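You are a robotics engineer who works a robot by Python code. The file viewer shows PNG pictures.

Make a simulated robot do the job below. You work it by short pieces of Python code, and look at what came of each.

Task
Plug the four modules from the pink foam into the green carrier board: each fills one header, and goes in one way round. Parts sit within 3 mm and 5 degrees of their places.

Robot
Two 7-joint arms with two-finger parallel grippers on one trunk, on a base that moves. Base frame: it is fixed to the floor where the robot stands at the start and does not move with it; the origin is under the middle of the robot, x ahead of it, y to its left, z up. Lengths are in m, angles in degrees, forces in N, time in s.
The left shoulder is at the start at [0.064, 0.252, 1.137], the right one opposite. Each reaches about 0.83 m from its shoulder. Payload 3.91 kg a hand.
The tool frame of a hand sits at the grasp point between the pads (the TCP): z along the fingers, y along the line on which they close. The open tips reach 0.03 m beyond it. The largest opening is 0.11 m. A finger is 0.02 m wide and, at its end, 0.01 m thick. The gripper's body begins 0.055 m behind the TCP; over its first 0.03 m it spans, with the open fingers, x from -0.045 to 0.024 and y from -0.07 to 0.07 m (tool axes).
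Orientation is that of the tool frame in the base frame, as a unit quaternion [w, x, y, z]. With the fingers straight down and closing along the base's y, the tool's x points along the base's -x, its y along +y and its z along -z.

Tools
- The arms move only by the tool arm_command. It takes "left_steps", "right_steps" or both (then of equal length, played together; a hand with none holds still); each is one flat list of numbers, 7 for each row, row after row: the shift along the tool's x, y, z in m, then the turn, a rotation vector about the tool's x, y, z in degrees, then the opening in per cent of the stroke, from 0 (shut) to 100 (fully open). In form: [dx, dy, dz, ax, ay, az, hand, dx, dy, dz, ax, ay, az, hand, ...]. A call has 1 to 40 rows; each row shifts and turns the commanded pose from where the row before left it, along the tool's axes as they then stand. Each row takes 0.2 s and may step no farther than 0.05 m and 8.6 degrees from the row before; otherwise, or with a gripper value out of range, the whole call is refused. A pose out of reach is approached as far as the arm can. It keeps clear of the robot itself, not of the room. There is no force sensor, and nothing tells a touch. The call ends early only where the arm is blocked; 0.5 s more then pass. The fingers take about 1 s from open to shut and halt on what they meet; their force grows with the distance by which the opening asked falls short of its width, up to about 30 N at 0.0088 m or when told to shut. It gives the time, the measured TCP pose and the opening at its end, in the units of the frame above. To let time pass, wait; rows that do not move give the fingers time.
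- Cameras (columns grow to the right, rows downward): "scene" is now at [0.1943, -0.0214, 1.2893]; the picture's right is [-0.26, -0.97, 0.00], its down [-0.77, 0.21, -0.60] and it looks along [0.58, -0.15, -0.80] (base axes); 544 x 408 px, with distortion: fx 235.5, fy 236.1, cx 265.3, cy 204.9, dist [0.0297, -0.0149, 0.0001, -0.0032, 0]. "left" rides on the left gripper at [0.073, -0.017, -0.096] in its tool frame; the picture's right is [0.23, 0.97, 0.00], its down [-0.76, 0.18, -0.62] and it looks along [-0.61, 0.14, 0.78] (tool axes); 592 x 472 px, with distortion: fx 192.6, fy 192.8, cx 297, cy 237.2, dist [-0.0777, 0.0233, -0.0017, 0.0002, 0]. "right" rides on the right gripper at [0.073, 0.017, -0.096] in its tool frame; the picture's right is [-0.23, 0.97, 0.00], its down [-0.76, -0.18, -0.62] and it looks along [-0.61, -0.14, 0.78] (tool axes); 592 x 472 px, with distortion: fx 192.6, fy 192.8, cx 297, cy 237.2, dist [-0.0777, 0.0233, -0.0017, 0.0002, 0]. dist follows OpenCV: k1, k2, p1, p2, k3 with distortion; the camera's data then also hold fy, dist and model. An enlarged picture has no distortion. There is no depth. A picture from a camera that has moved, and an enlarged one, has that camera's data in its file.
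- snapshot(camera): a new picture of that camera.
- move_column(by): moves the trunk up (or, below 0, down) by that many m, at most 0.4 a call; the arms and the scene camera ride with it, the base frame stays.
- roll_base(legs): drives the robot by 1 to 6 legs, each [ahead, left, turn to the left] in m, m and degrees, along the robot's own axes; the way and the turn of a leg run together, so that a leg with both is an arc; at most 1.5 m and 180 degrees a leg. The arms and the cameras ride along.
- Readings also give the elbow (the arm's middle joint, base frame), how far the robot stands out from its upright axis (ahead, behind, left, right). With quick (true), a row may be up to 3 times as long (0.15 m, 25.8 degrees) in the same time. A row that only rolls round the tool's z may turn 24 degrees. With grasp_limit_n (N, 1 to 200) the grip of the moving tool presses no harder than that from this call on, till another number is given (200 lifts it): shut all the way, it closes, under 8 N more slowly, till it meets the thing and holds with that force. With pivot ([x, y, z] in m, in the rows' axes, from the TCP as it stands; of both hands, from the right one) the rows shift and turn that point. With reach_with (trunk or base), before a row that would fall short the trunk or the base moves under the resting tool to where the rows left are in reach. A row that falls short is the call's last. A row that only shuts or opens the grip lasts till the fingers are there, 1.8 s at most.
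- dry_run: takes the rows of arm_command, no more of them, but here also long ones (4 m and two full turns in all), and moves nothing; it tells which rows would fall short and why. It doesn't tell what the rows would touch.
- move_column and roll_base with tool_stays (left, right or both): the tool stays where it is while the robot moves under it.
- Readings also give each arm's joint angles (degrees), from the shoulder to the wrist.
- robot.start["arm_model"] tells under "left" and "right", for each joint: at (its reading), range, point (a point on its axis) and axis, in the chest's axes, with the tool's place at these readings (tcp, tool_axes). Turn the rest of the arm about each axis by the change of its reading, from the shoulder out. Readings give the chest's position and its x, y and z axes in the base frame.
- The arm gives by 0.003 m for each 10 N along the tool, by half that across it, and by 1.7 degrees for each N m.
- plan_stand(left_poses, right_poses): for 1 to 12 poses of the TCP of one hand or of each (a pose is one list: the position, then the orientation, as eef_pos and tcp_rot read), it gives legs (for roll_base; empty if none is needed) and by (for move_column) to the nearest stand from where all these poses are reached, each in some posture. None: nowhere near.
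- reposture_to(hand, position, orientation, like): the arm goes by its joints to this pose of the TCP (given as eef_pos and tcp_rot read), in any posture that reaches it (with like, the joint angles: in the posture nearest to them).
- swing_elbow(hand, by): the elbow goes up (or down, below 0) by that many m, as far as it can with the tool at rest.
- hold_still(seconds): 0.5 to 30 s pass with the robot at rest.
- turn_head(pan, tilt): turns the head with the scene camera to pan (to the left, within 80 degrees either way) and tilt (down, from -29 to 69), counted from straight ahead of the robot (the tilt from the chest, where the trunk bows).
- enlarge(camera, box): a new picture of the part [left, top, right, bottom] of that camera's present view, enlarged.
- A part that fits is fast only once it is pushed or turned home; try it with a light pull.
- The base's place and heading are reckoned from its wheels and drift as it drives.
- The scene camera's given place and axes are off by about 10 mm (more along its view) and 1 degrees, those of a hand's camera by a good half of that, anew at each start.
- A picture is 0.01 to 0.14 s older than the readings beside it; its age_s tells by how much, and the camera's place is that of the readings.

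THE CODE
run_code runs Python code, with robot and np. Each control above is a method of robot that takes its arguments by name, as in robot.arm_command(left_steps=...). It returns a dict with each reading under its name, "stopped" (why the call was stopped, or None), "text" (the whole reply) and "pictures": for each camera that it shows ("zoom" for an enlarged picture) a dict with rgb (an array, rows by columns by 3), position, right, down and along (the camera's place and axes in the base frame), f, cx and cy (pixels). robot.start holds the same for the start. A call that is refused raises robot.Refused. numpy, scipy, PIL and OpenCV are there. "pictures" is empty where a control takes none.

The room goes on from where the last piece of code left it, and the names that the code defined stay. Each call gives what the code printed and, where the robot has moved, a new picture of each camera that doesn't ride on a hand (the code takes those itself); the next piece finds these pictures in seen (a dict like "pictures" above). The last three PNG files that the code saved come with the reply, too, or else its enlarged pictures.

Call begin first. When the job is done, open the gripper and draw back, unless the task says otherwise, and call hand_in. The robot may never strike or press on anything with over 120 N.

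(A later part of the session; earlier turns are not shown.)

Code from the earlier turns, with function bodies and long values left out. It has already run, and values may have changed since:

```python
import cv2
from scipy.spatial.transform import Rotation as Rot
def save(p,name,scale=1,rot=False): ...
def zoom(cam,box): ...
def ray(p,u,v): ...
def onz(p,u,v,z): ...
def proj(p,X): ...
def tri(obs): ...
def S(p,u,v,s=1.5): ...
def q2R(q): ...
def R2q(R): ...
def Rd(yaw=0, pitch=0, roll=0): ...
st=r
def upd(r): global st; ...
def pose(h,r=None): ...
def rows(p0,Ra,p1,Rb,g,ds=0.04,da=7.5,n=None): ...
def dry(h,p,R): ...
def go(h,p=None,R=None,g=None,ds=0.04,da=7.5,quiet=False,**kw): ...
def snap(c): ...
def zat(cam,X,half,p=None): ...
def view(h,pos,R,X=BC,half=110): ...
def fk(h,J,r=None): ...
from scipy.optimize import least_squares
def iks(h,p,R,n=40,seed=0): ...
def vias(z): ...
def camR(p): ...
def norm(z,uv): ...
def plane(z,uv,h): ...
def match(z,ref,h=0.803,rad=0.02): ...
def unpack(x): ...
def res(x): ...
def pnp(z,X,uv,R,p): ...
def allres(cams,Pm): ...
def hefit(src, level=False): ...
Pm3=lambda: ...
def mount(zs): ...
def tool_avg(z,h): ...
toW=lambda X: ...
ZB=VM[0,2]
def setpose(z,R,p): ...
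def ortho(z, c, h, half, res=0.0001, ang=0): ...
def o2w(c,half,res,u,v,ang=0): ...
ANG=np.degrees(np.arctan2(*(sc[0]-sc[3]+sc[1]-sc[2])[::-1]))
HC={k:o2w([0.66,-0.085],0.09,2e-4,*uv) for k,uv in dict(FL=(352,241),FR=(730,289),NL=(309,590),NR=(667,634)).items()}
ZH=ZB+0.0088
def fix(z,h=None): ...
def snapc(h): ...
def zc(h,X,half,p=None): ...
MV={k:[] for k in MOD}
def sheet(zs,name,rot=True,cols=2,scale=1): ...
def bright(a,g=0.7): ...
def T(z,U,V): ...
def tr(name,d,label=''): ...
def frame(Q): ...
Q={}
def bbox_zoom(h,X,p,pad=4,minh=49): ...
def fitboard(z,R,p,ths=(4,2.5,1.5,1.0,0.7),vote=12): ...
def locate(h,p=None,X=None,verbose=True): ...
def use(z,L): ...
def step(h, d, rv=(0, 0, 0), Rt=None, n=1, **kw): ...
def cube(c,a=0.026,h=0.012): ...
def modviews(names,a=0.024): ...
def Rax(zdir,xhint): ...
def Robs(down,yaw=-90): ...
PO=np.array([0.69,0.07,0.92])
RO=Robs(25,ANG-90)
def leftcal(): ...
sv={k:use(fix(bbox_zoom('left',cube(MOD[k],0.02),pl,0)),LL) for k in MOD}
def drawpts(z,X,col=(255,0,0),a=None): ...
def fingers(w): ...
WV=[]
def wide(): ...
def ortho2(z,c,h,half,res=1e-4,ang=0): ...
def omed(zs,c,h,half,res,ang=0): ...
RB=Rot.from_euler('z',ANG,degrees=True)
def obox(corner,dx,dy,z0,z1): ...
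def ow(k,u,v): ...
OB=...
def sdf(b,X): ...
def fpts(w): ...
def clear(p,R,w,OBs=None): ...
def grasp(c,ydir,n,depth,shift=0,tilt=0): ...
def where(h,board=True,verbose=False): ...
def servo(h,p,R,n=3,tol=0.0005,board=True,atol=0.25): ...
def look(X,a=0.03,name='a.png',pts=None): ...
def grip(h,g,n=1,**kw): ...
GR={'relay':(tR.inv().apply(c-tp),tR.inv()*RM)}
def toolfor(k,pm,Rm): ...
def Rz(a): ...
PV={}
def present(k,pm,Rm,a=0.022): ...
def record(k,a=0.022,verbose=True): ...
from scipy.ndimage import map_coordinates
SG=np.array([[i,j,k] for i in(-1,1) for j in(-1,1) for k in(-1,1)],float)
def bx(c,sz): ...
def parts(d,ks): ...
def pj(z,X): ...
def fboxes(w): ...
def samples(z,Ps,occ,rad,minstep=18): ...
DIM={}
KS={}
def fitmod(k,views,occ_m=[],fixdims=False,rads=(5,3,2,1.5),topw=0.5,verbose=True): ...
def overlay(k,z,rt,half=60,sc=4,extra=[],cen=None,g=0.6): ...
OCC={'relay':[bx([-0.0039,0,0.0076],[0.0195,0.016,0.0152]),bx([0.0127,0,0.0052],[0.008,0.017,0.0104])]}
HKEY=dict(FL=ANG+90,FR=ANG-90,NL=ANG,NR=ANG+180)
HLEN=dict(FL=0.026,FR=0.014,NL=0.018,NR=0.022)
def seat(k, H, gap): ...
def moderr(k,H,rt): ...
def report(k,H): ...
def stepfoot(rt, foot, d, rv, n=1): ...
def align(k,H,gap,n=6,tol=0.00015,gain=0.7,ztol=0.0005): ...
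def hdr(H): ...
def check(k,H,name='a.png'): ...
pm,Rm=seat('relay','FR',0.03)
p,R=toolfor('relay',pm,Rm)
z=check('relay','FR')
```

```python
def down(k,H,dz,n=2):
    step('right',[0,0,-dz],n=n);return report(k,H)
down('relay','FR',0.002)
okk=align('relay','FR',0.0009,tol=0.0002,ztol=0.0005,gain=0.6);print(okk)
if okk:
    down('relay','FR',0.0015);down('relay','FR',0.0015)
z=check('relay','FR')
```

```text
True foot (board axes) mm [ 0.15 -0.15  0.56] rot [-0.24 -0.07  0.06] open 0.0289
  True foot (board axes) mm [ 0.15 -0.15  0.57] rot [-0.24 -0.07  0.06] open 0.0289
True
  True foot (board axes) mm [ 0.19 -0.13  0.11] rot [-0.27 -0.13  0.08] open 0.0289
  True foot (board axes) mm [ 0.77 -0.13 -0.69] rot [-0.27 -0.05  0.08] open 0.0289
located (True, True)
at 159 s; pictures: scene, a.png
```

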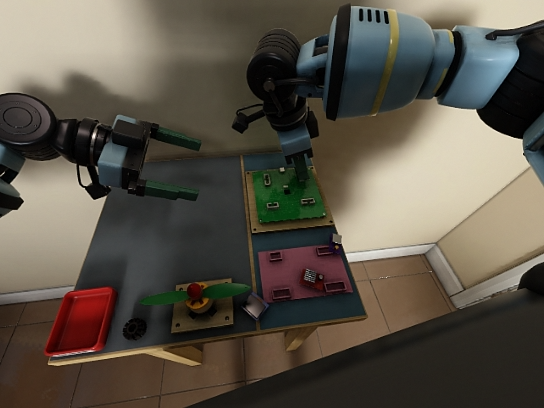

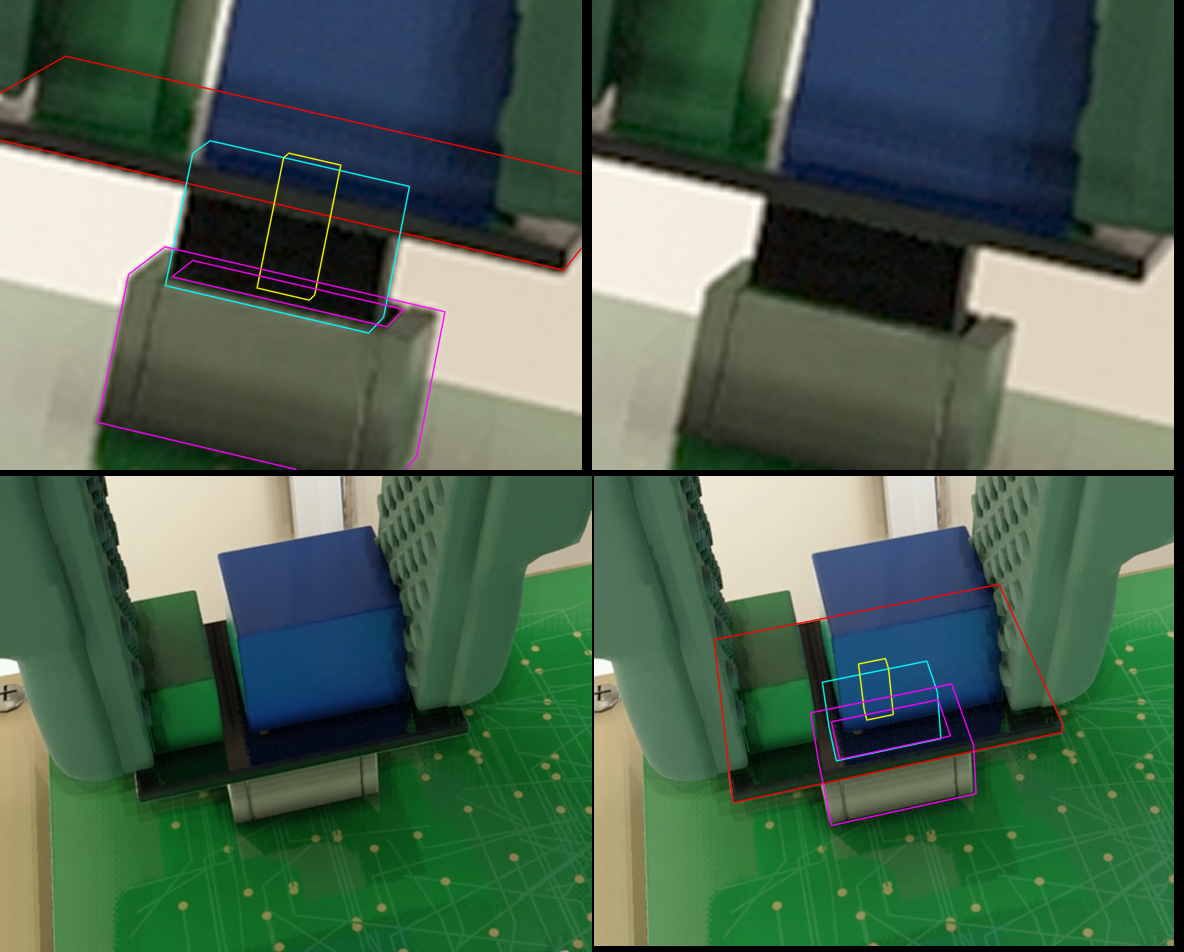

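```python
step('right',RB.apply([-0.0007,0.0001,0]),n=2);report('relay','FR')
step('right',RB.apply([0,0,-0.001]),n=2);report('relay','FR')
z=check('relay','FR')
```

```text
True foot (board axes) mm [ 0.77 -0.13 -0.76] rot [-0.34 -0.07  0.08] open 0.0289
  True foot (board axes) mm [ 0.73 -0.15 -1.07] rot [-0.35 -0.13  0.08] open 0.0289
located (True, True)
at 160 s; pictures: scene, a.png
```

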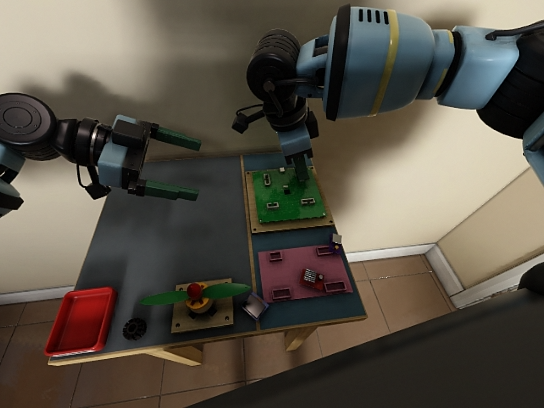

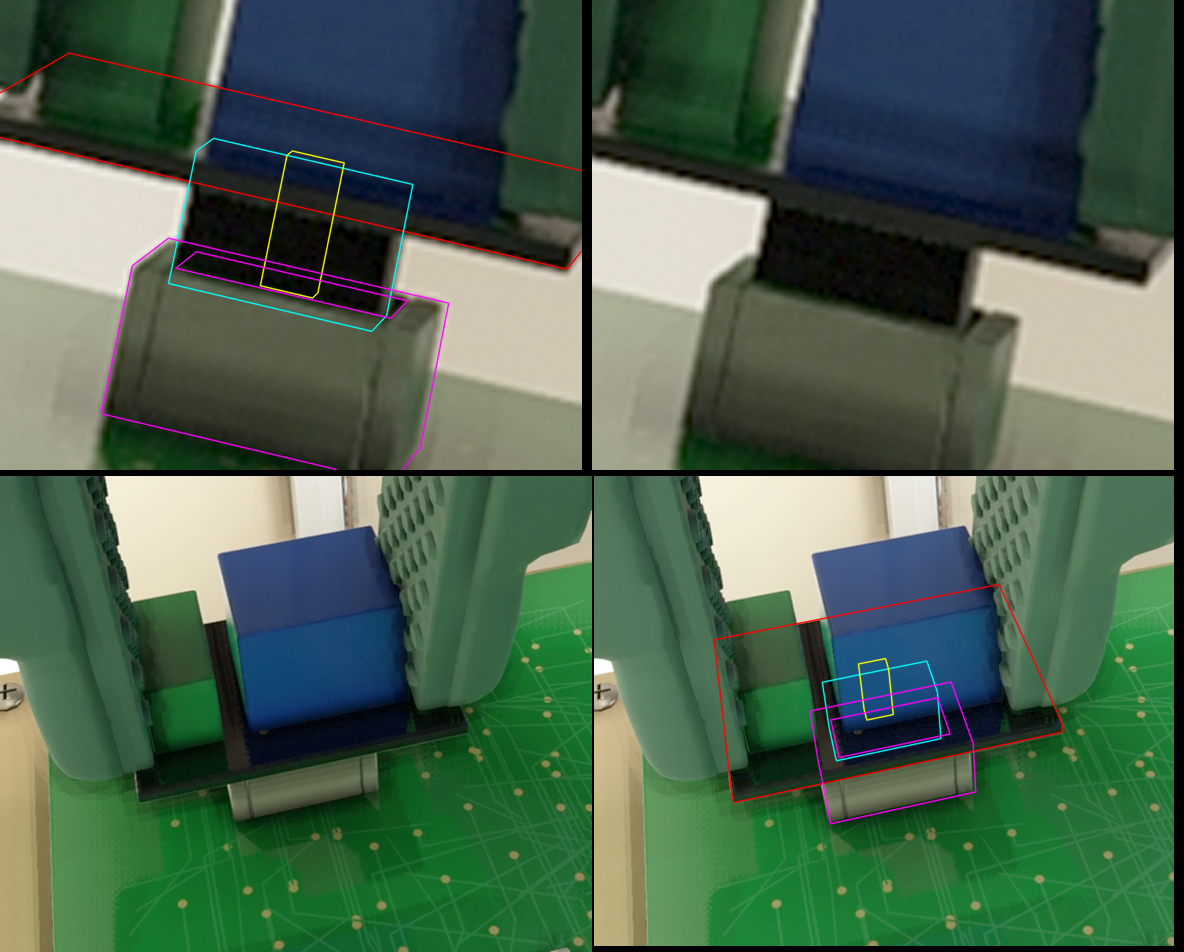

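```python
step('right',RB.apply([-0.0006,0.0,0]),n=2);report('relay','FR')
step('right',RB.apply([0,0,-0.001]),n=2);report('relay','FR')
step('right',RB.apply([0,0,-0.001]),n=2);report('relay','FR')
z=check('relay','FR')
```

```text
True foot (board axes) mm [ 0.58 -0.14 -1.16] rot [-0.34 -0.26  0.07] open 0.0289
  True foot (board axes) mm [ 0.34 -0.15 -1.46] rot [-0.37 -0.34  0.07] open 0.0289
  True foot (board axes) mm [ 0.2  -0.14 -1.71] rot [-0.41 -0.4   0.07] open 0.0289
located (True, True)
at 162 s; pictures: scene, a.png
```

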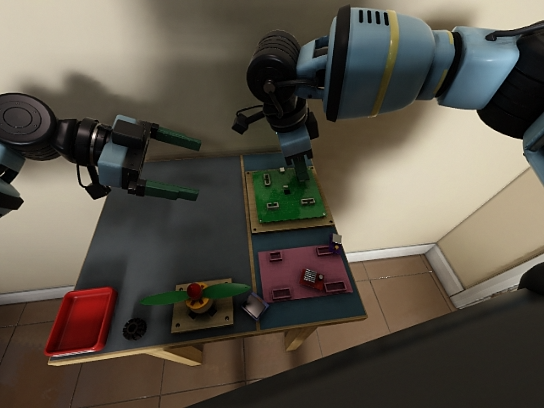

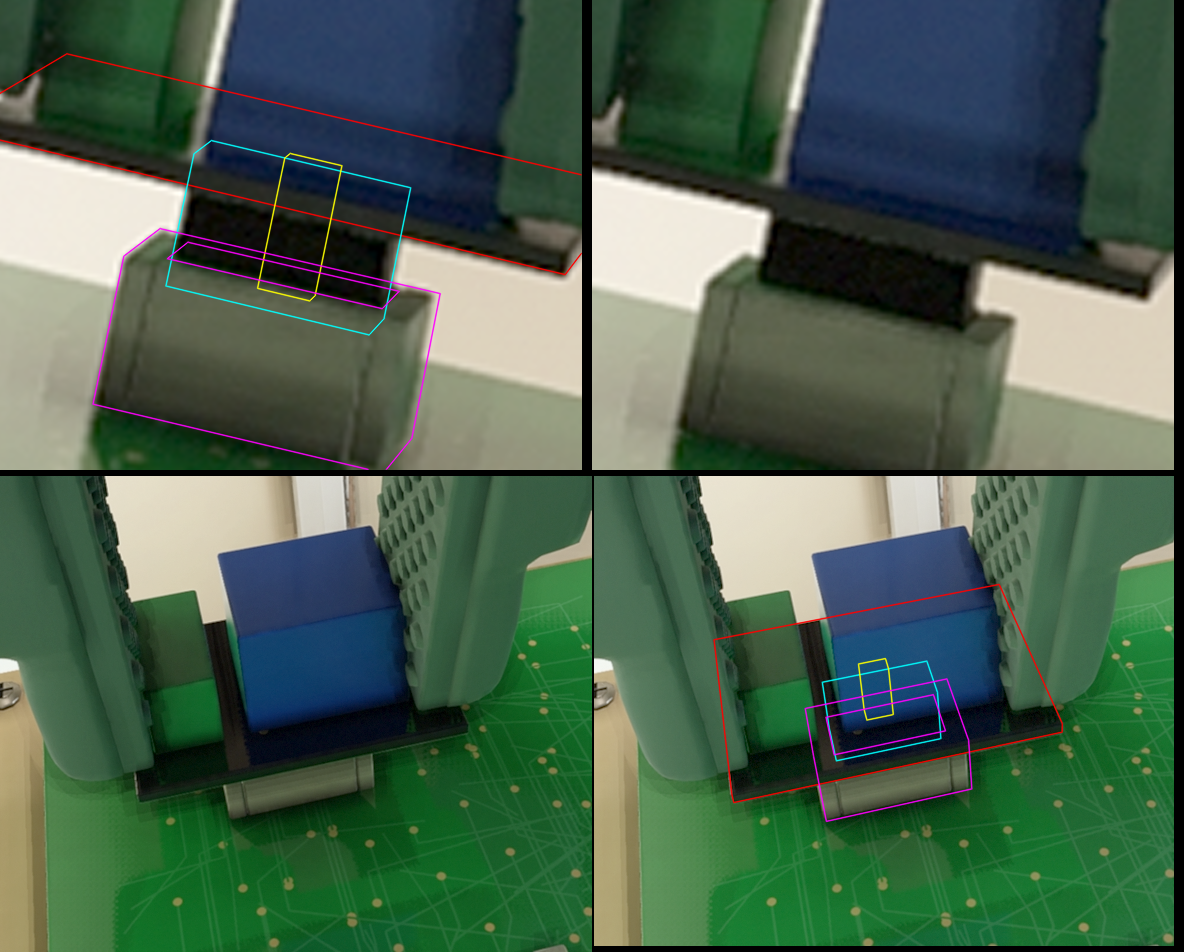

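```python
upd(robot.hold_still(seconds=2));report('relay','FR')
for i in range(3):
    step('right',RB.apply([0,0,0.0012]),n=2);report('relay','FR')
```

```text
True foot (board axes) mm [ 0.2  -0.13 -1.72] rot [-0.45 -0.39  0.08] open 0.0289
  True foot (board axes) mm [ 0.19 -0.15 -1.75] rot [-0.43 -0.37  0.08] open 0.0289
  True foot (board axes) mm [ 0.19 -0.15 -1.75] rot [-0.37 -0.33  0.08] open 0.0289
  True foot (board axes) mm [ 0.04 -0.14 -1.56] rot [-0.26 -0.27  0.1 ] open 0.0289
at 165 s; pictures: scene, 469_zoom.png, 472_zoom.png, 475_zoom.png
```

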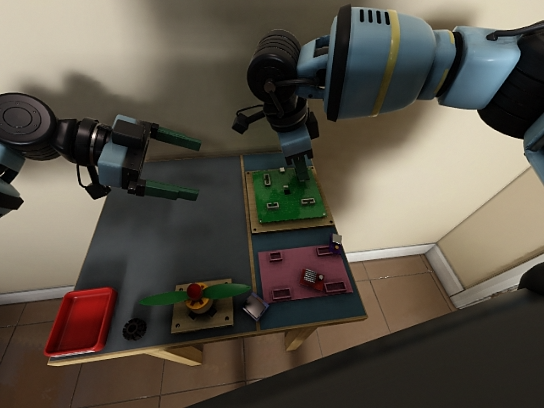

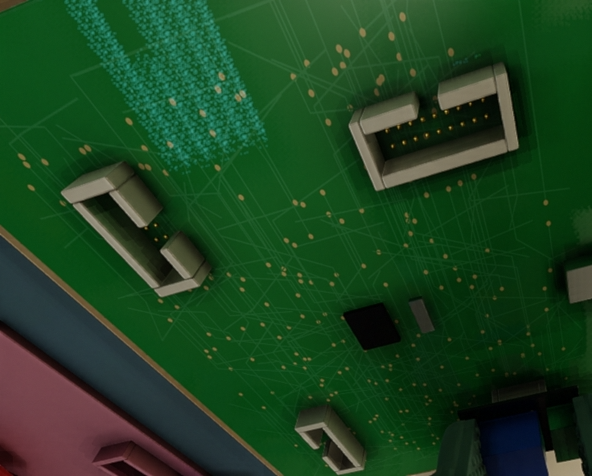

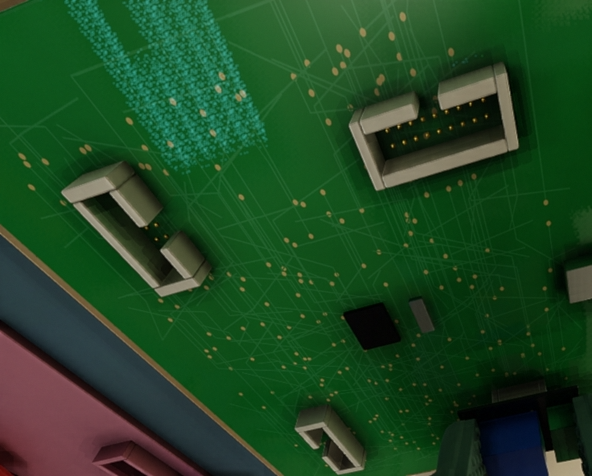

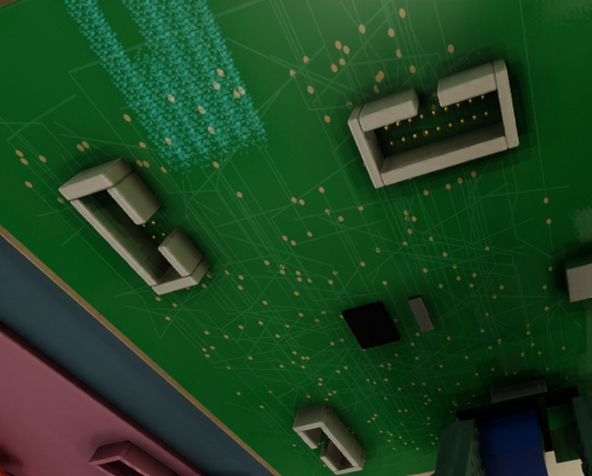

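```python
cz=-1.83
def push(k,H,cz,maxlag=9,dz=1.5,n=12,goal=-7.9):
    for i in range(n):
        step('right',[0,0,-dz/1000],n=2);cz-=dz
        rt,e,rv,foot,ok=report(k,H);lag=e[2]*1000-cz;print('   cmd',round(cz,2),'lag',round(lag,2))
        if lag>maxlag or e[2]*1000<goal or not ok: break
    return cz
cz=push('relay','FR',cz,maxlag=8)
z=check('relay','FR')
```

```text
True foot (board axes) mm [-0.09 -0.13 -1.34] rot [-0.24 -0.19  0.08] open 0.0289
   cmd -3.33 lag 1.99
  True foot (board axes) mm [-0.1  -0.12 -1.35] rot [-0.28 -0.37  0.1 ] open 0.0289
   cmd -4.83 lag 3.48
  True foot (board axes) mm [-0.05 -0.14 -1.87] rot [-0.43 -0.27  0.07] open 0.0289
   cmd -6.33 lag 4.46
  True foot (board axes) mm [-0.1  -0.14 -2.54] rot [-0.48 -0.44  0.06] open 0.0289
   cmd -7.83 lag 5.29
  True foot (board axes) mm [-0.09 -0.13 -2.73] rot [-0.39 -0.44  0.1 ] open 0.0289
   cmd -9.33 lag 6.6
  True foot (board axes) mm [-0.06 -0.16 -3.37] rot [-0.4  -0.29  0.09] open 0.0289
   cmd -10.83 lag 7.46
  True foot (board axes) mm [ 0.   -0.12 -3.96] rot [-0.56 -0.33  0.07] open 0.0289
   cmd -12.33 lag 8.37
located (True, True)
at 169 s; pictures: scene, a.png
```

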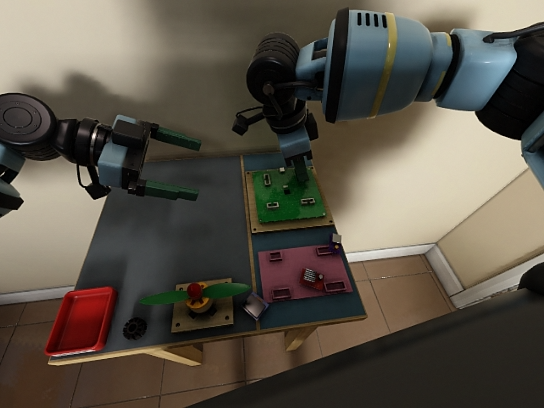

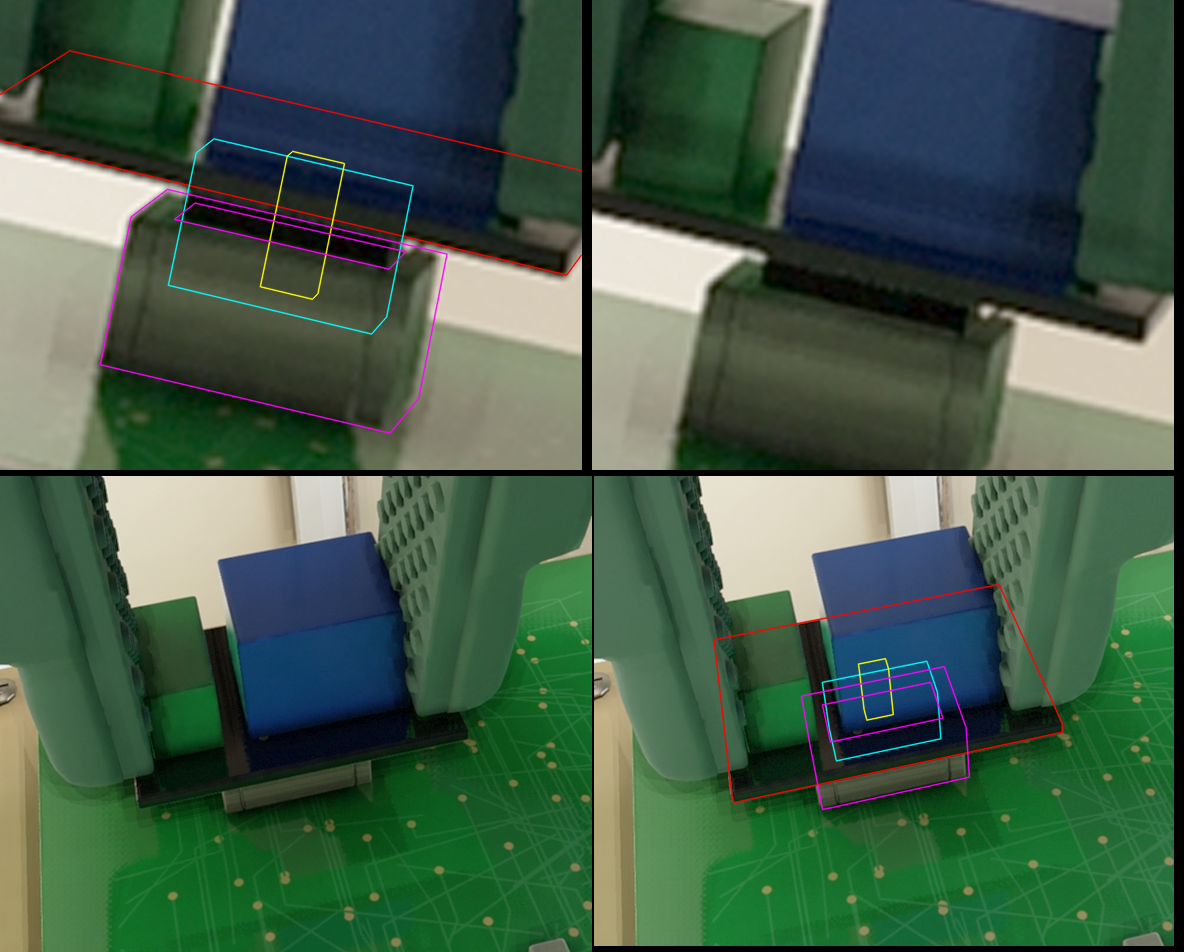

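```python
print(st['chest position'],st['right_joint angles'],st['right_eef_pos'])
cz=push('relay','FR',cz,maxlag=12.5)
print(st['chest position'],st['right_joint angles'],st['right_eef_pos'])
z=check('relay','FR')
```

```text
[0.2123, 0.0614, 1.066] [128.3, 29.0, -99.5, 91.7, -91.3, 100.2, -19.5] [0.6938, -0.1309, 0.8679]
  True foot (board axes) mm [-0.05 -0.22 -7.63] rot [-0.57 -0.41  0.06] open 0.0289
   cmd -13.83 lag 6.2
  True foot (board axes) mm [-0.05 -0.21 -7.68] rot [-0.54 -0.44  0.06] open 0.0289
   cmd -15.33 lag 7.65
  True foot (board axes) mm [-0.05 -0.23 -7.71] rot [-0.6  -0.32  0.05] open 0.0289
   cmd -16.83 lag 9.12
  True foot (board axes) mm [-0.03 -0.22 -7.71] rot [-0.61 -0.45  0.04] open 0.0289
   cmd -18.33 lag 10.62
  True foot (board axes) mm [-0.03 -0.2  -7.77] rot [-0.53 -0.39  0.07] open 0.0289
   cmd -19.83 lag 12.06
  True foot (board axes) mm [-0.02 -0.22 -7.77] rot [-0.56 -0.58  0.07] open 0.0289
   cmd -21.33 lag 13.56
[0.2124, 0.0598, 1.0665] [127.9, 29.1, -99.6, 91.9, -91.9, 99.9, -19.3] [0.6939, -0.1306, 0.8647]
located (True, True)
at 173 s; pictures: scene, a.png
```

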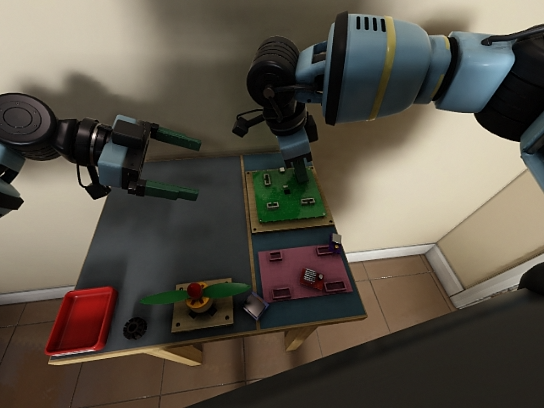

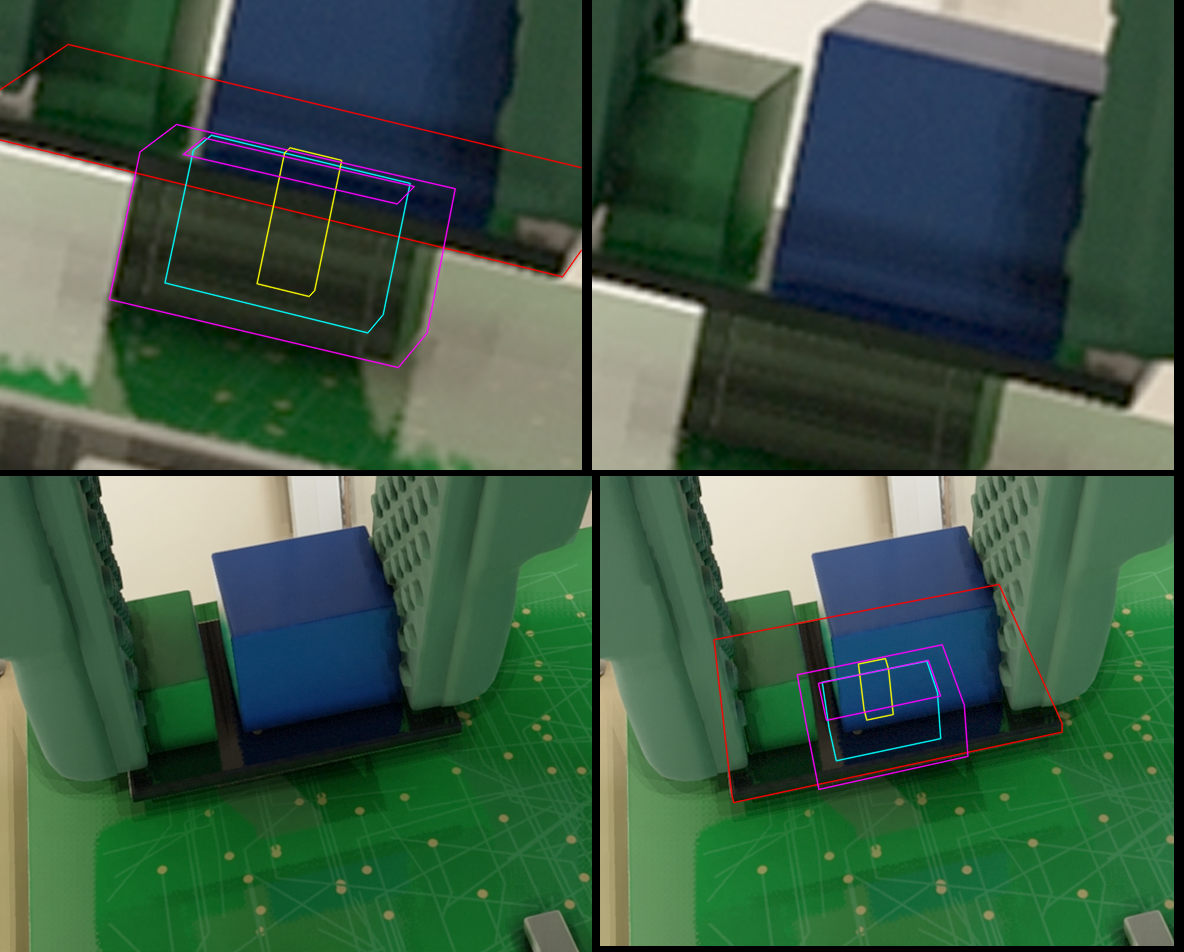

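```python
def unload(k,H,cz,pull=1.5,dz=2.0):
    rt,e,rv,foot,ok=report(k,H);z0=e[2]*1000
    while cz<z0+pull-0.05:
        d=min(dz,z0+pull-cz);step('right',[0,0,d/1000],n=2);cz+=d
        rt,e,rv,foot,ok=report(k,H);print('   cmd',round(cz,2),st['chest position'])
        if e[2]*1000>z0+0.5: break
    return cz
cz=unload('relay','FR',cz)
z=check('relay','FR')
```

```text
True foot (board axes) mm [-0.02 -0.22 -7.78] rot [-0.55 -0.57  0.07] open 0.0289
  True foot (board axes) mm [-0.03 -0.22 -7.79] rot [-0.56 -0.55  0.07] open 0.0289
   cmd -19.33 [0.2126, 0.0597, 1.0664]
  True foot (board axes) mm [-0.05 -0.22 -7.82] rot [-0.49 -0.5   0.07] open 0.0289
   cmd -17.33 [0.2128, 0.0597, 1.0664]
  True foot (board axes) mm [-0.06 -0.22 -7.81] rot [-0.37 -0.3   0.1 ] open 0.0289
   cmd -15.33 [0.2129, 0.0597, 1.0663]
  True foot (board axes) mm [-0.05 -0.19 -7.76] rot [-0.26 -0.24  0.1 ] open 0.0289
   cmd -13.33 [0.2145, 0.0599, 1.0669]
  True foot (board axes) mm [-0.05 -0.19 -7.73] rot [-0.18 -0.35  0.14] open 0.0289
   cmd -11.33 [0.2133, 0.0606, 1.0674]
  True foot (board axes) mm [-0.06 -0.2  -7.75] rot [-0.18 -0.29  0.13] open 0.0289
   cmd -9.33 [0.2134, 0.0604, 1.0674]
  True foot (board axes) mm [-0.05 -0.19 -7.75] rot [-0.1  -0.15  0.14] open 0.0289
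   cmd -7.33 [0.2136, 0.0604, 1.0673]
  True foot (board axes) mm [-0.04 -0.16 -7.67] rot [ 0.03 -0.06  0.12] open 0.0289
   cmd -6.28 [0.2136, 0.0605, 1.0674]
located (True, True)
at 177 s; pictures: scene, a.png
```

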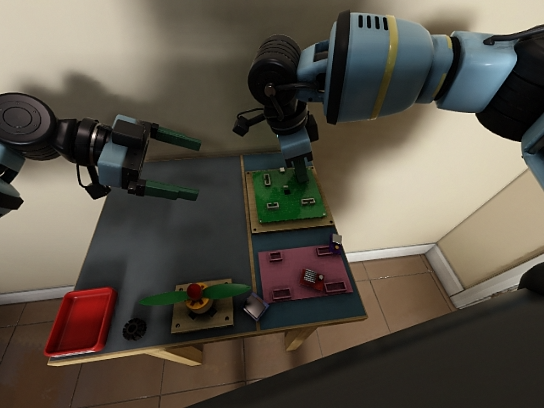

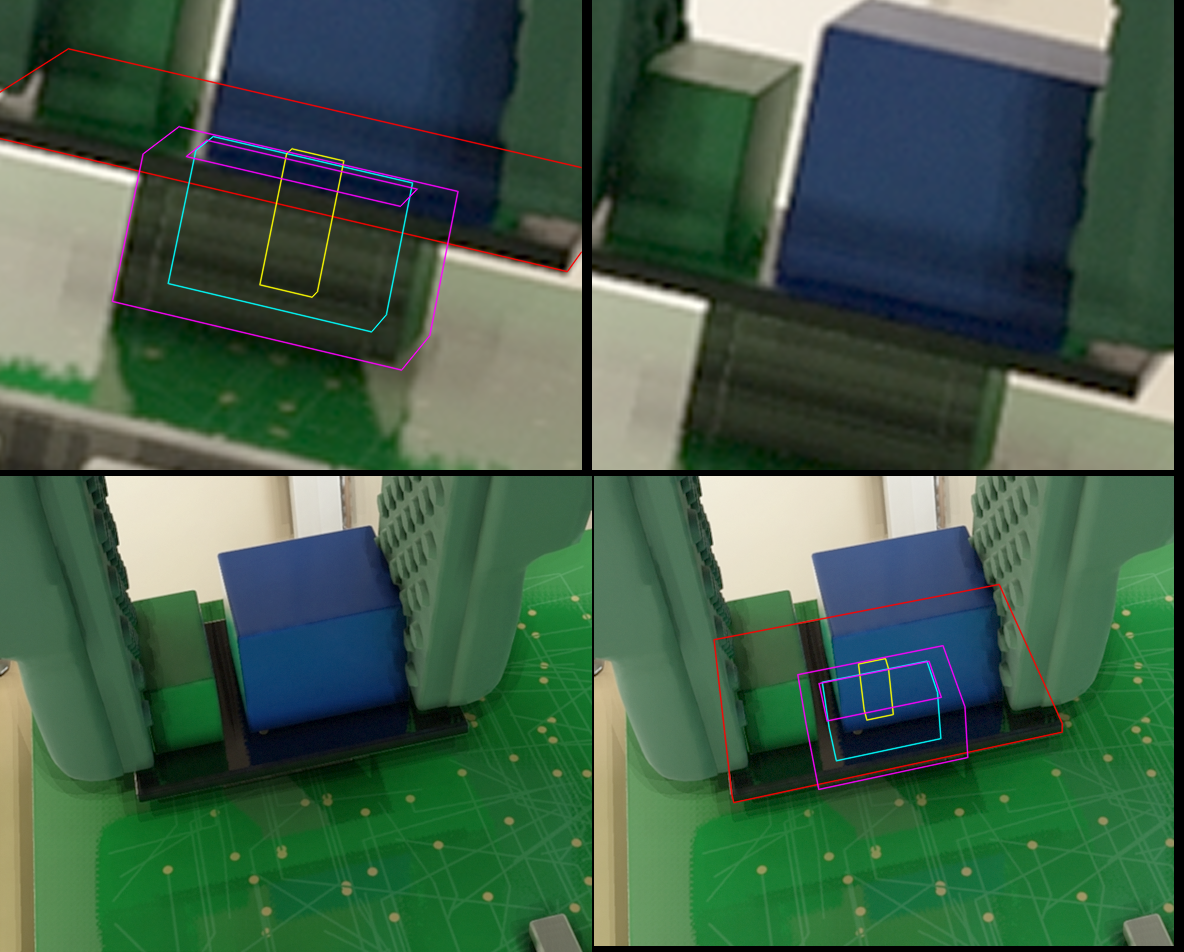

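```python
def release(k,w):
    step('right',[0,0,-0.0015],n=2)
    grip('right',w)
    p,R=pose('right');step('right',R.apply([0,0,-0.02]),n=3);step('right',[0,0,0.035],n=2)
release('relay',38)
def final(k,H,name='a.png'):
    upd(robot.hold_still(seconds=0.7))
    pr=snapc('right');L=locate('right',pr);pl=snapc('left');LL=locate('left',pl)
    pm,Rm=seat(k,H,-0.0077);ims=[]
    for h,p,Lx in (('left',pl,LL),('right',pr,L)):
        z=use(fix(bbox_zoom(h,cube(pm,0.024,0.012),p,0)),Lx);a=bright(z,0.7).copy()
        u=pj(z,pm+Rm.apply(parts(DIM[k],KS[k])[0]))
        for q in u: cv2.circle(a,tuple(int(round(x*16)) for x in q),20,(255,255,0),1,cv2.LINE_AA,4)
        ims.append(a)
    sheet(ims,name)
final('relay','FR')
```

```text
opening 0.0417 None
locate right n 166 e 0.041 shift mm [-0.11  0.48  0.68] deg [ 0.03 -0.12  0.02]
locate left n 32 e 0.079 shift mm [-0.41 -0.03 -0.47] deg [ 0.05 -0.01 -0.04]
at 181 s; pictures: scene, a.png
```

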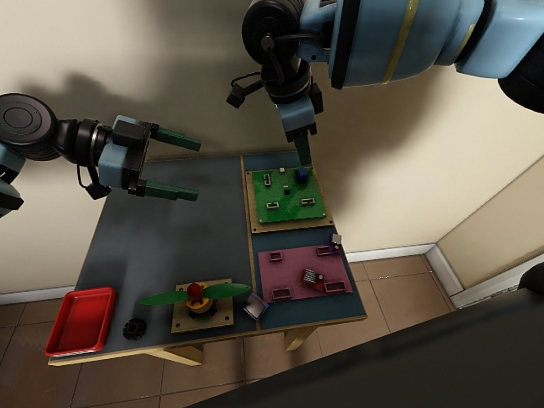

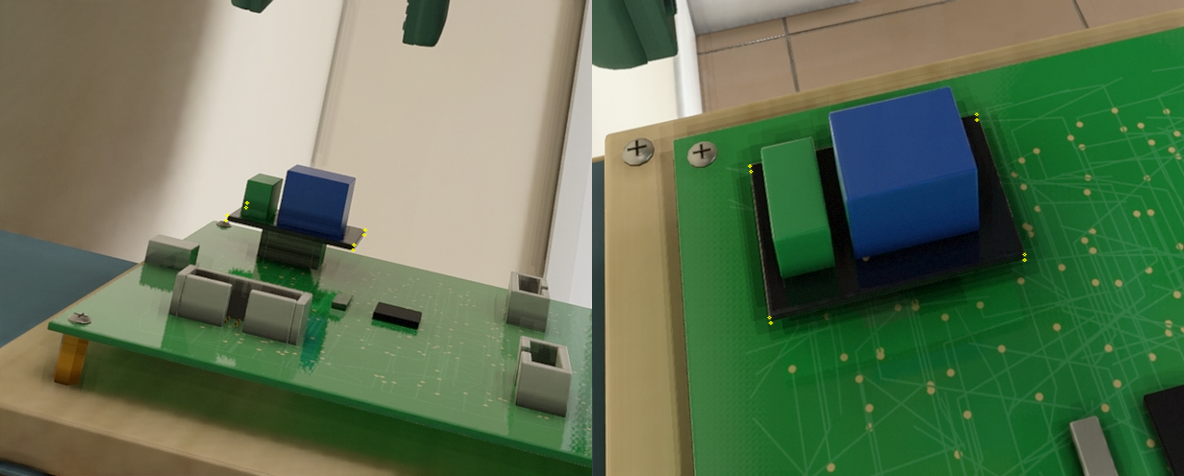

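```python
ims=[ortho(d['blue'],[0.475,0.05],0.8605,0.04,1.6e-4) for d in [WV[0],WV[1],WV[3],WV[5]]]
sheet(ims,'a.png',rot=False)
c,a,b,n=frame(Q['blue']);a=-a/np.linalg.norm(a);ct,at,bt,nt=frame(Q['bluetop']);nn=(n+nt)/2;nn/=np.linalg.norm(nn);a-=nn*(a@nn);a/=np.linalg.norm(a);bb=np.cross(nn,a)
RM=Rot.from_matrix(np.stack([a,bb,nn],1));print((RM.inv().apply(np.array(Q['bluetop'])-c)*1000).round(1))
OB['blade']=(np.array([0.4835,0.072,0.8605]),Rz(-7),np.array([0.0125,0.048,0.005]))
OB['plate']=obox([0.444,0.0612],0.08,0.1,0.79,0.8105)
for tilt in (0,8,12,16):
  for shift in (0,0.003):
    p,R=grasp(c+nn*(0.0015+0.0105*np.sin(np.radians(tilt)))+bb*0.0022,bb,nn,0,shift,tilt);print(tilt,shift,R.as_matrix()[:,2].round(2),R.as_matrix()[:,0].round(2),clear(p,R,0.028),clear(p,R,0.021))
```

```text
c [0.4645 0.023  0.808 ] a [-27.7 -19.5   0.7] 33.9 b [-16.6  24.3   1.5] 29.5 n [ 0.046 -0.031  0.998] tilt 3.2 yaw a -144.9 yaw b 124.3
 c [0.4632 0.0247 0.815 ] a [-24.3 -17.2   0.6] 29.8 b [-12.5  17.6   0.8] 21.5 n [ 0.039 -0.018  0.999] tilt 2.4 yaw a -144.6 yaw b 125.4
[[ 14.8  -8.2   6.7]
 [-14.9  -8.4   7.2]
 [-15.1  13.2   6.6]
 [ 14.7  13.3   7. ]]
0 0 [-0.04  0.02 -1.  ] [-0.82 -0.58  0.02] {'foam': 5.4, 'pk4': 5.3, 'blade': 1.0, 'plate': 7.8} {'foam': 5.7, 'pk4': 7.8, 'blade': -1.4}
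0 0.003 [-0.04  0.02 -1.  ] [-0.82 -0.58  0.02] {'foam': 5.4, 'pk4': 3.2, 'blade': 3.2} {'foam': 5.7, 'pk4': 5.9, 'blade': 0.8}
8 0 [-0.16 -0.06 -0.99] [-0.8  -0.57  0.16] {'foam': 6.4, 'pk4': 5.3, 'blade': -3.8, 'plate': 7.9} {'foam': 7.1, 'pk4': 7.9, 'blade': -4.1}
8 0.003 [-0.16 -0.06 -0.99] [-0.8  -0.57  0.16] {'foam': 6.0, 'pk4': 3.3, 'blade': -2.2} {'foam': 6.7, 'pk4': 6.0, 'blade': -3.7}
12 0 [-0.21 -0.1  -0.97] [-0.79 -0.57  0.23] {'foam': 6.7, 'pk4': 5.7, 'blade': -3.7, 'plate': 7.9} {'foam': 7.6, 'blade': -4.2}
12 0.003 [-0.21 -0.1  -0.97] [-0.79 -0.57  0.23] {'foam': 6.1, 'pk4': 3.8, 'blade': -3.2} {'foam': 7.0, 'pk4': 6.3, 'blade': -3.7}
16 0 [-0.27 -0.13 -0.95] [-0.77 -0.56  0.29] {'foam': 6.9, 'pk4': 6.3, 'blade': -3.9} {'blade': -4.4}
16 0.003 [-0.27 -0.13 -0.95] [-0.77 -0.56  0.29] {'foam': 6.2, 'pk4': 4.7, 'blade': -3.9} {'foam': 7.4, 'pk4': 6.9, 'blade': -4.0}
at 181 s; pictures: a.png
```

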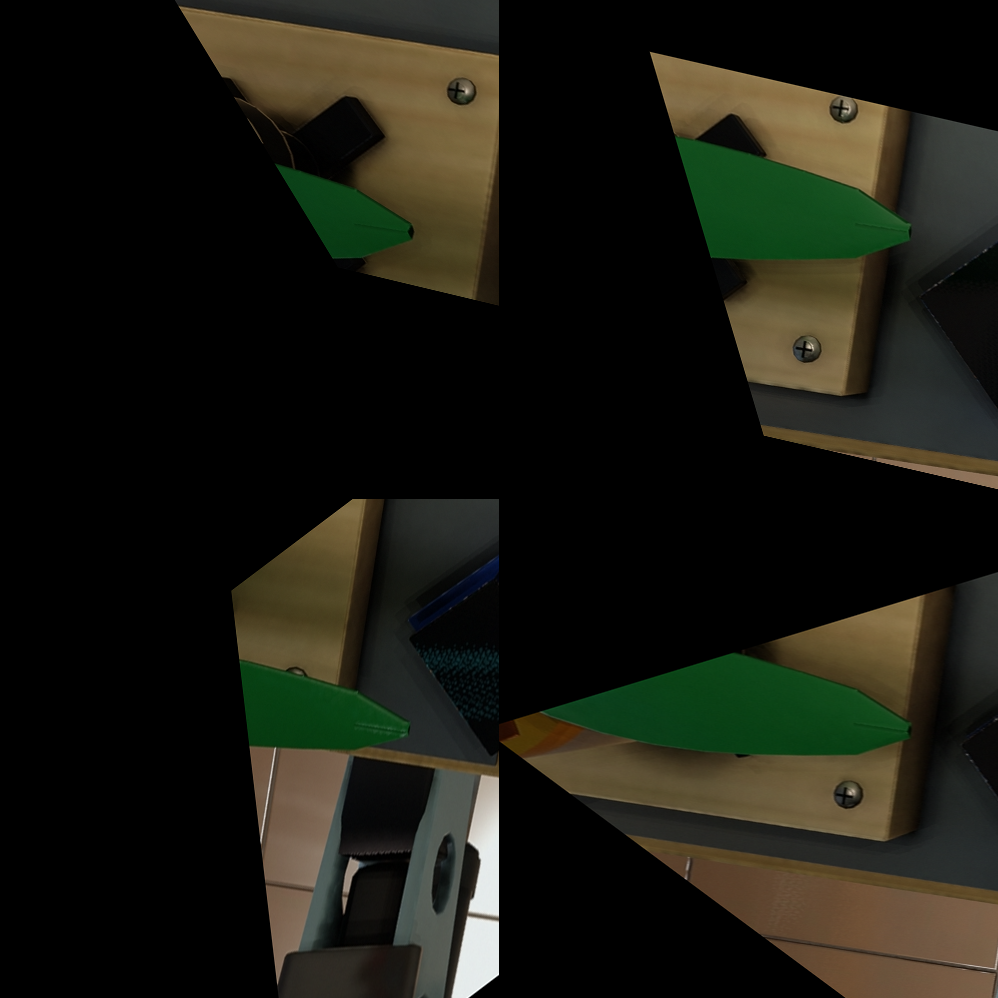

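```python
OB['blade']=(np.array([0.485,0.072,0.8605]),Rz(0),np.array([0.012,0.048,0.005]))
for tilt in (-6,-10,-14):
  for shift in (0,0.002):
    p,R=grasp(c+nn*(0.0015+0.0105*abs(np.sin(np.radians(tilt))))+bb*0.0024,bb,nn,0,shift,tilt)
    X=p+R.apply(np.vstack([fpts(0.028),fpts(0.021)]))
    print(tilt,shift,R.as_matrix()[:,2].round(2),clear(p,R,0.028),'blade',sdf(OB['blade'],X).min().round(4))
pg,Rg=grasp(c+nn*0.0028+bb*0.0024,bb,nn,0,0.002,-8);zg=Rg.as_matrix()[:,2]
_=iks('right',pg,Rg,10)
go('right',[0.58,-0.07,0.94],Rd(-30),g=26)
print(dry('right',pg+[0,-0.03,0.08],Rg))
```

```text
-6 0 [ 0.04  0.08 -1.  ] {'foam': 5.7, 'pk4': 5.4, 'plate': 7.9} blade 0.0056
-6 0.002 [ 0.04  0.08 -1.  ] {'foam': 5.7, 'pk4': 4.0} blade 0.0068
-10 0 [ 0.1   0.12 -0.99] {'foam': 5.7, 'pk4': 5.3} blade 0.0072
-10 0.002 [ 0.1   0.12 -0.99] {'foam': 5.8, 'pk4': 4.0} blade 0.0084
-14 0 [ 0.16  0.16 -0.97] {'foam': 5.7, 'pk4': 5.2} blade 0.009
-14 0.002 [ 0.16  0.16 -0.97] {'foam': 5.8, 'pk4': 3.9} blade 0.0106
[125.  22. -98. 137.  80. -80.  81.] margin 7.0 elbow [ 0.55 -0.29  1.07]
[ 126.   22.  -99.  137. -100.   79.  -99.] margin 7.0 elbow [ 0.55 -0.29  1.07]
right at [ 0.5808 -0.0668  0.9396] err mm [ 0.8  3.2 -0.4] rot err [ 0.    0.   -0.13] open 0.029 J [134.3, 36.6, -90.3, 118.3, -78.4, 91.4, -68.2]
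every row is in reach
at 183 s; pictures: scene
```

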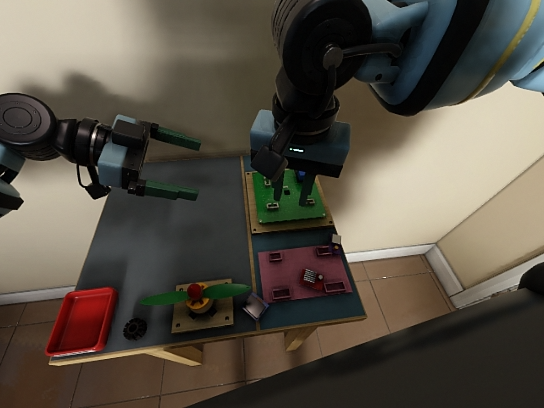

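```python
print([sdf(OB['blade'],pg-zg*d+Rg.apply(fpts(0.029))).min().round(4) for d in np.arange(0,0.08,0.01)])
go('right',pg-zg*0.08+[0.02,-0.03,0.0],Rg)
print(dry('right',pg-zg*0.075,Rg));go('right',pg-zg*0.075,Rg)
print(dry('right',pg,Rg))
servo('right',pg-zg*0.075,Rg,n=1,tol=0.001)
z1,z2=look(c+[0,0,0.02],a=0.04,pts=np.vstack([pg+Rg.apply(fingers(0.029))[::2],[0.478,0.0243,0.86]]))
```

```text
[np.float64(0.0108), np.float64(0.0108), np.float64(0.0108), np.float64(0.0108), np.float64(0.0108), np.float64(0.0114), np.float64(0.0134), np.float64(0.0201)]
right at [ 0.4742 -0.0172  0.9197] err mm [ 0.5  0.6 -0.4] rot err [-0.38  0.02 -0.06] open 0.029 J [130.7, 31.0, -85.0, 138.7, -84.3, 86.7, -106.9]
every row is in reach
right at [0.455  0.0096 0.9153] err mm [ 1.  -3.1  0.2] rot err [ 0.13 -0.06 -0.04] open 0.029 J [130.5, 24.1, -85.2, 138.5, -85.7, 86.1, -100.1]
every row is in reach
 servo True [-0.7   0.98 -0.04] [-0.04  0.05  0.02]
at 186 s; pictures: scene, a.png
```

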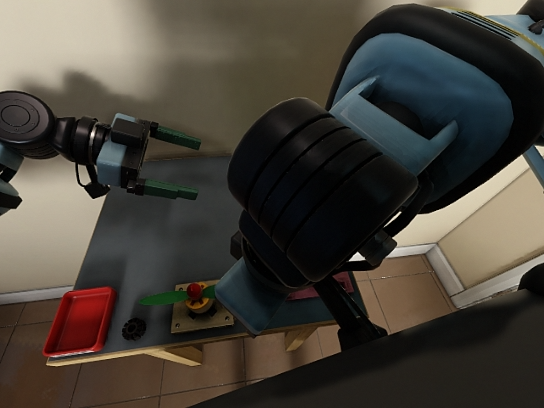

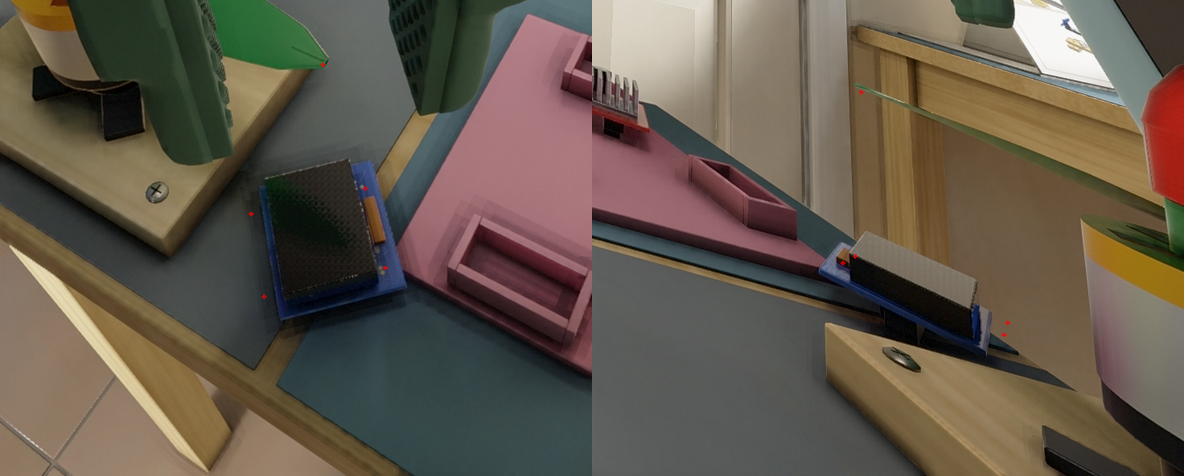

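```python
MV['o']=[z1,z2,sv['blue']]
for w in (0.034,):
 for tilt in (0,-4,-8):
  for shift in (-0.004,-0.002,0):
    p,R=grasp(c,bb,nn,0.0032,shift,tilt)
    X=np.vstack([p-R.apply([0,0,d])+R.apply(fpts(ww)) for d in (0,0.03) for ww in(w,0.029)])
    print(tilt,shift,clear(p,R,w),'blade',sdf(OB['blade'],X).min().round(4))
zs=[d['blue'] for d in WV]+[z1]
sheet([bright(omed(zs,[0.47,0.005],h,0.02,0.8e-4),0.6) for h in (0.8025,0.8075,0.8095,0.8108)],'a.png',rot=False)
```

```text
0 -0.004 {'table': 3.3, 'foam': 0.4, 'pk4': 4.3, 'blade': 4.1, 'plate': 4.4} blade 0.0026
0 -0.002 {'table': 3.3, 'foam': 0.4, 'pk4': 3.0, 'blade': 5.7, 'plate': 5.8} blade 0.0042
0 0 {'table': 3.3, 'foam': 0.4, 'pk4': 1.6, 'blade': 7.4, 'plate': 7.1} blade 0.0059
-4 -0.004 {'table': 3.0, 'foam': -0.0, 'pk4': 4.1, 'blade': 7.1, 'plate': 4.2} blade 0.0057
-4 -0.002 {'table': 3.0, 'foam': 0.0, 'pk4': 2.8, 'plate': 5.6} blade 0.0073
-4 0 {'table': 3.0, 'foam': 0.0, 'pk4': 1.4, 'plate': 7.0} blade 0.0089
-8 -0.004 {'table': 2.3, 'foam': -0.7, 'pk4': 3.9, 'plate': 4.1} blade 0.0083
-8 -0.002 {'table': 2.3, 'foam': -0.7, 'pk4': 2.6, 'plate': 5.5} blade 0.01
-8 0 {'table': 2.3, 'foam': -0.7, 'pk4': 1.2, 'plate': 6.9} blade 0.0116
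at 186 s; pictures: a.png
```

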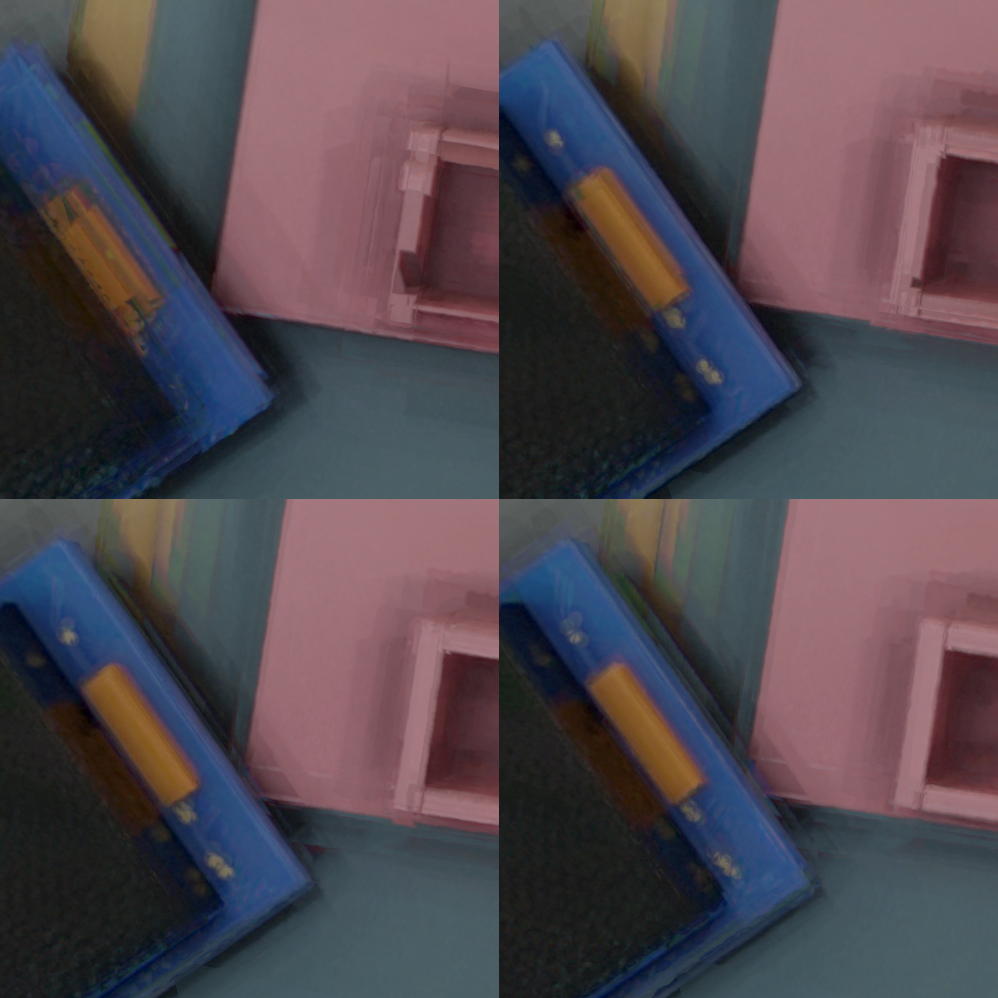

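```python
pg,Rg=grasp(c+nn*0.0031+bb*0.0024,bb,nn,0,0.002,-5);zg=Rg.as_matrix()[:,2]
print(clear(pg,Rg,0.029),min(sdf(OB['blade'],pg-zg*d+Rg.apply(fpts(w))).min().round(4) for d in np.arange(0,0.08,0.01) for w in(0.029,0.021)))
def approach(pg,Rg,ds):
    zg=Rg.as_matrix()[:,2]
    for d in ds:
        (tp,tR),ok=where('right');tg=pg-zg*d
        r=step('right',tg-tp,(Rg*tR.inv()).as_rotvec(degrees=True),tR,n=max(2,int(np.linalg.norm(tg-tp)/0.007)+1))
        (tp,tR),ok=where('right');print(d,ok,((tg-tp)*1000).round(2),(Rg*tR.inv()).as_rotvec(degrees=True).round(2))
        if r['stopped']: break
approach(pg,Rg,[0.07,0.04,0.012])
z1,z2=look(c+[0,0,0.015],a=0.035,pts=np.vstack([Q['bluetop'],[0.478,0.0243,0.86]]))
```

```text
{'foam': 6.4, 'pk4': 3.6} 0.0062
0.07 True [ 0.44  0.34 -0.02] [ 0.    0.08 -0.3 ]
0.04 True [-0.83 -1.7   0.97] [-0.13 -0.37  0.21]
board not in view
0.012 False [-0.72  1.39 -1.24] [-0.09  0.08  0.26]
at 190 s; pictures: scene, a.png
```

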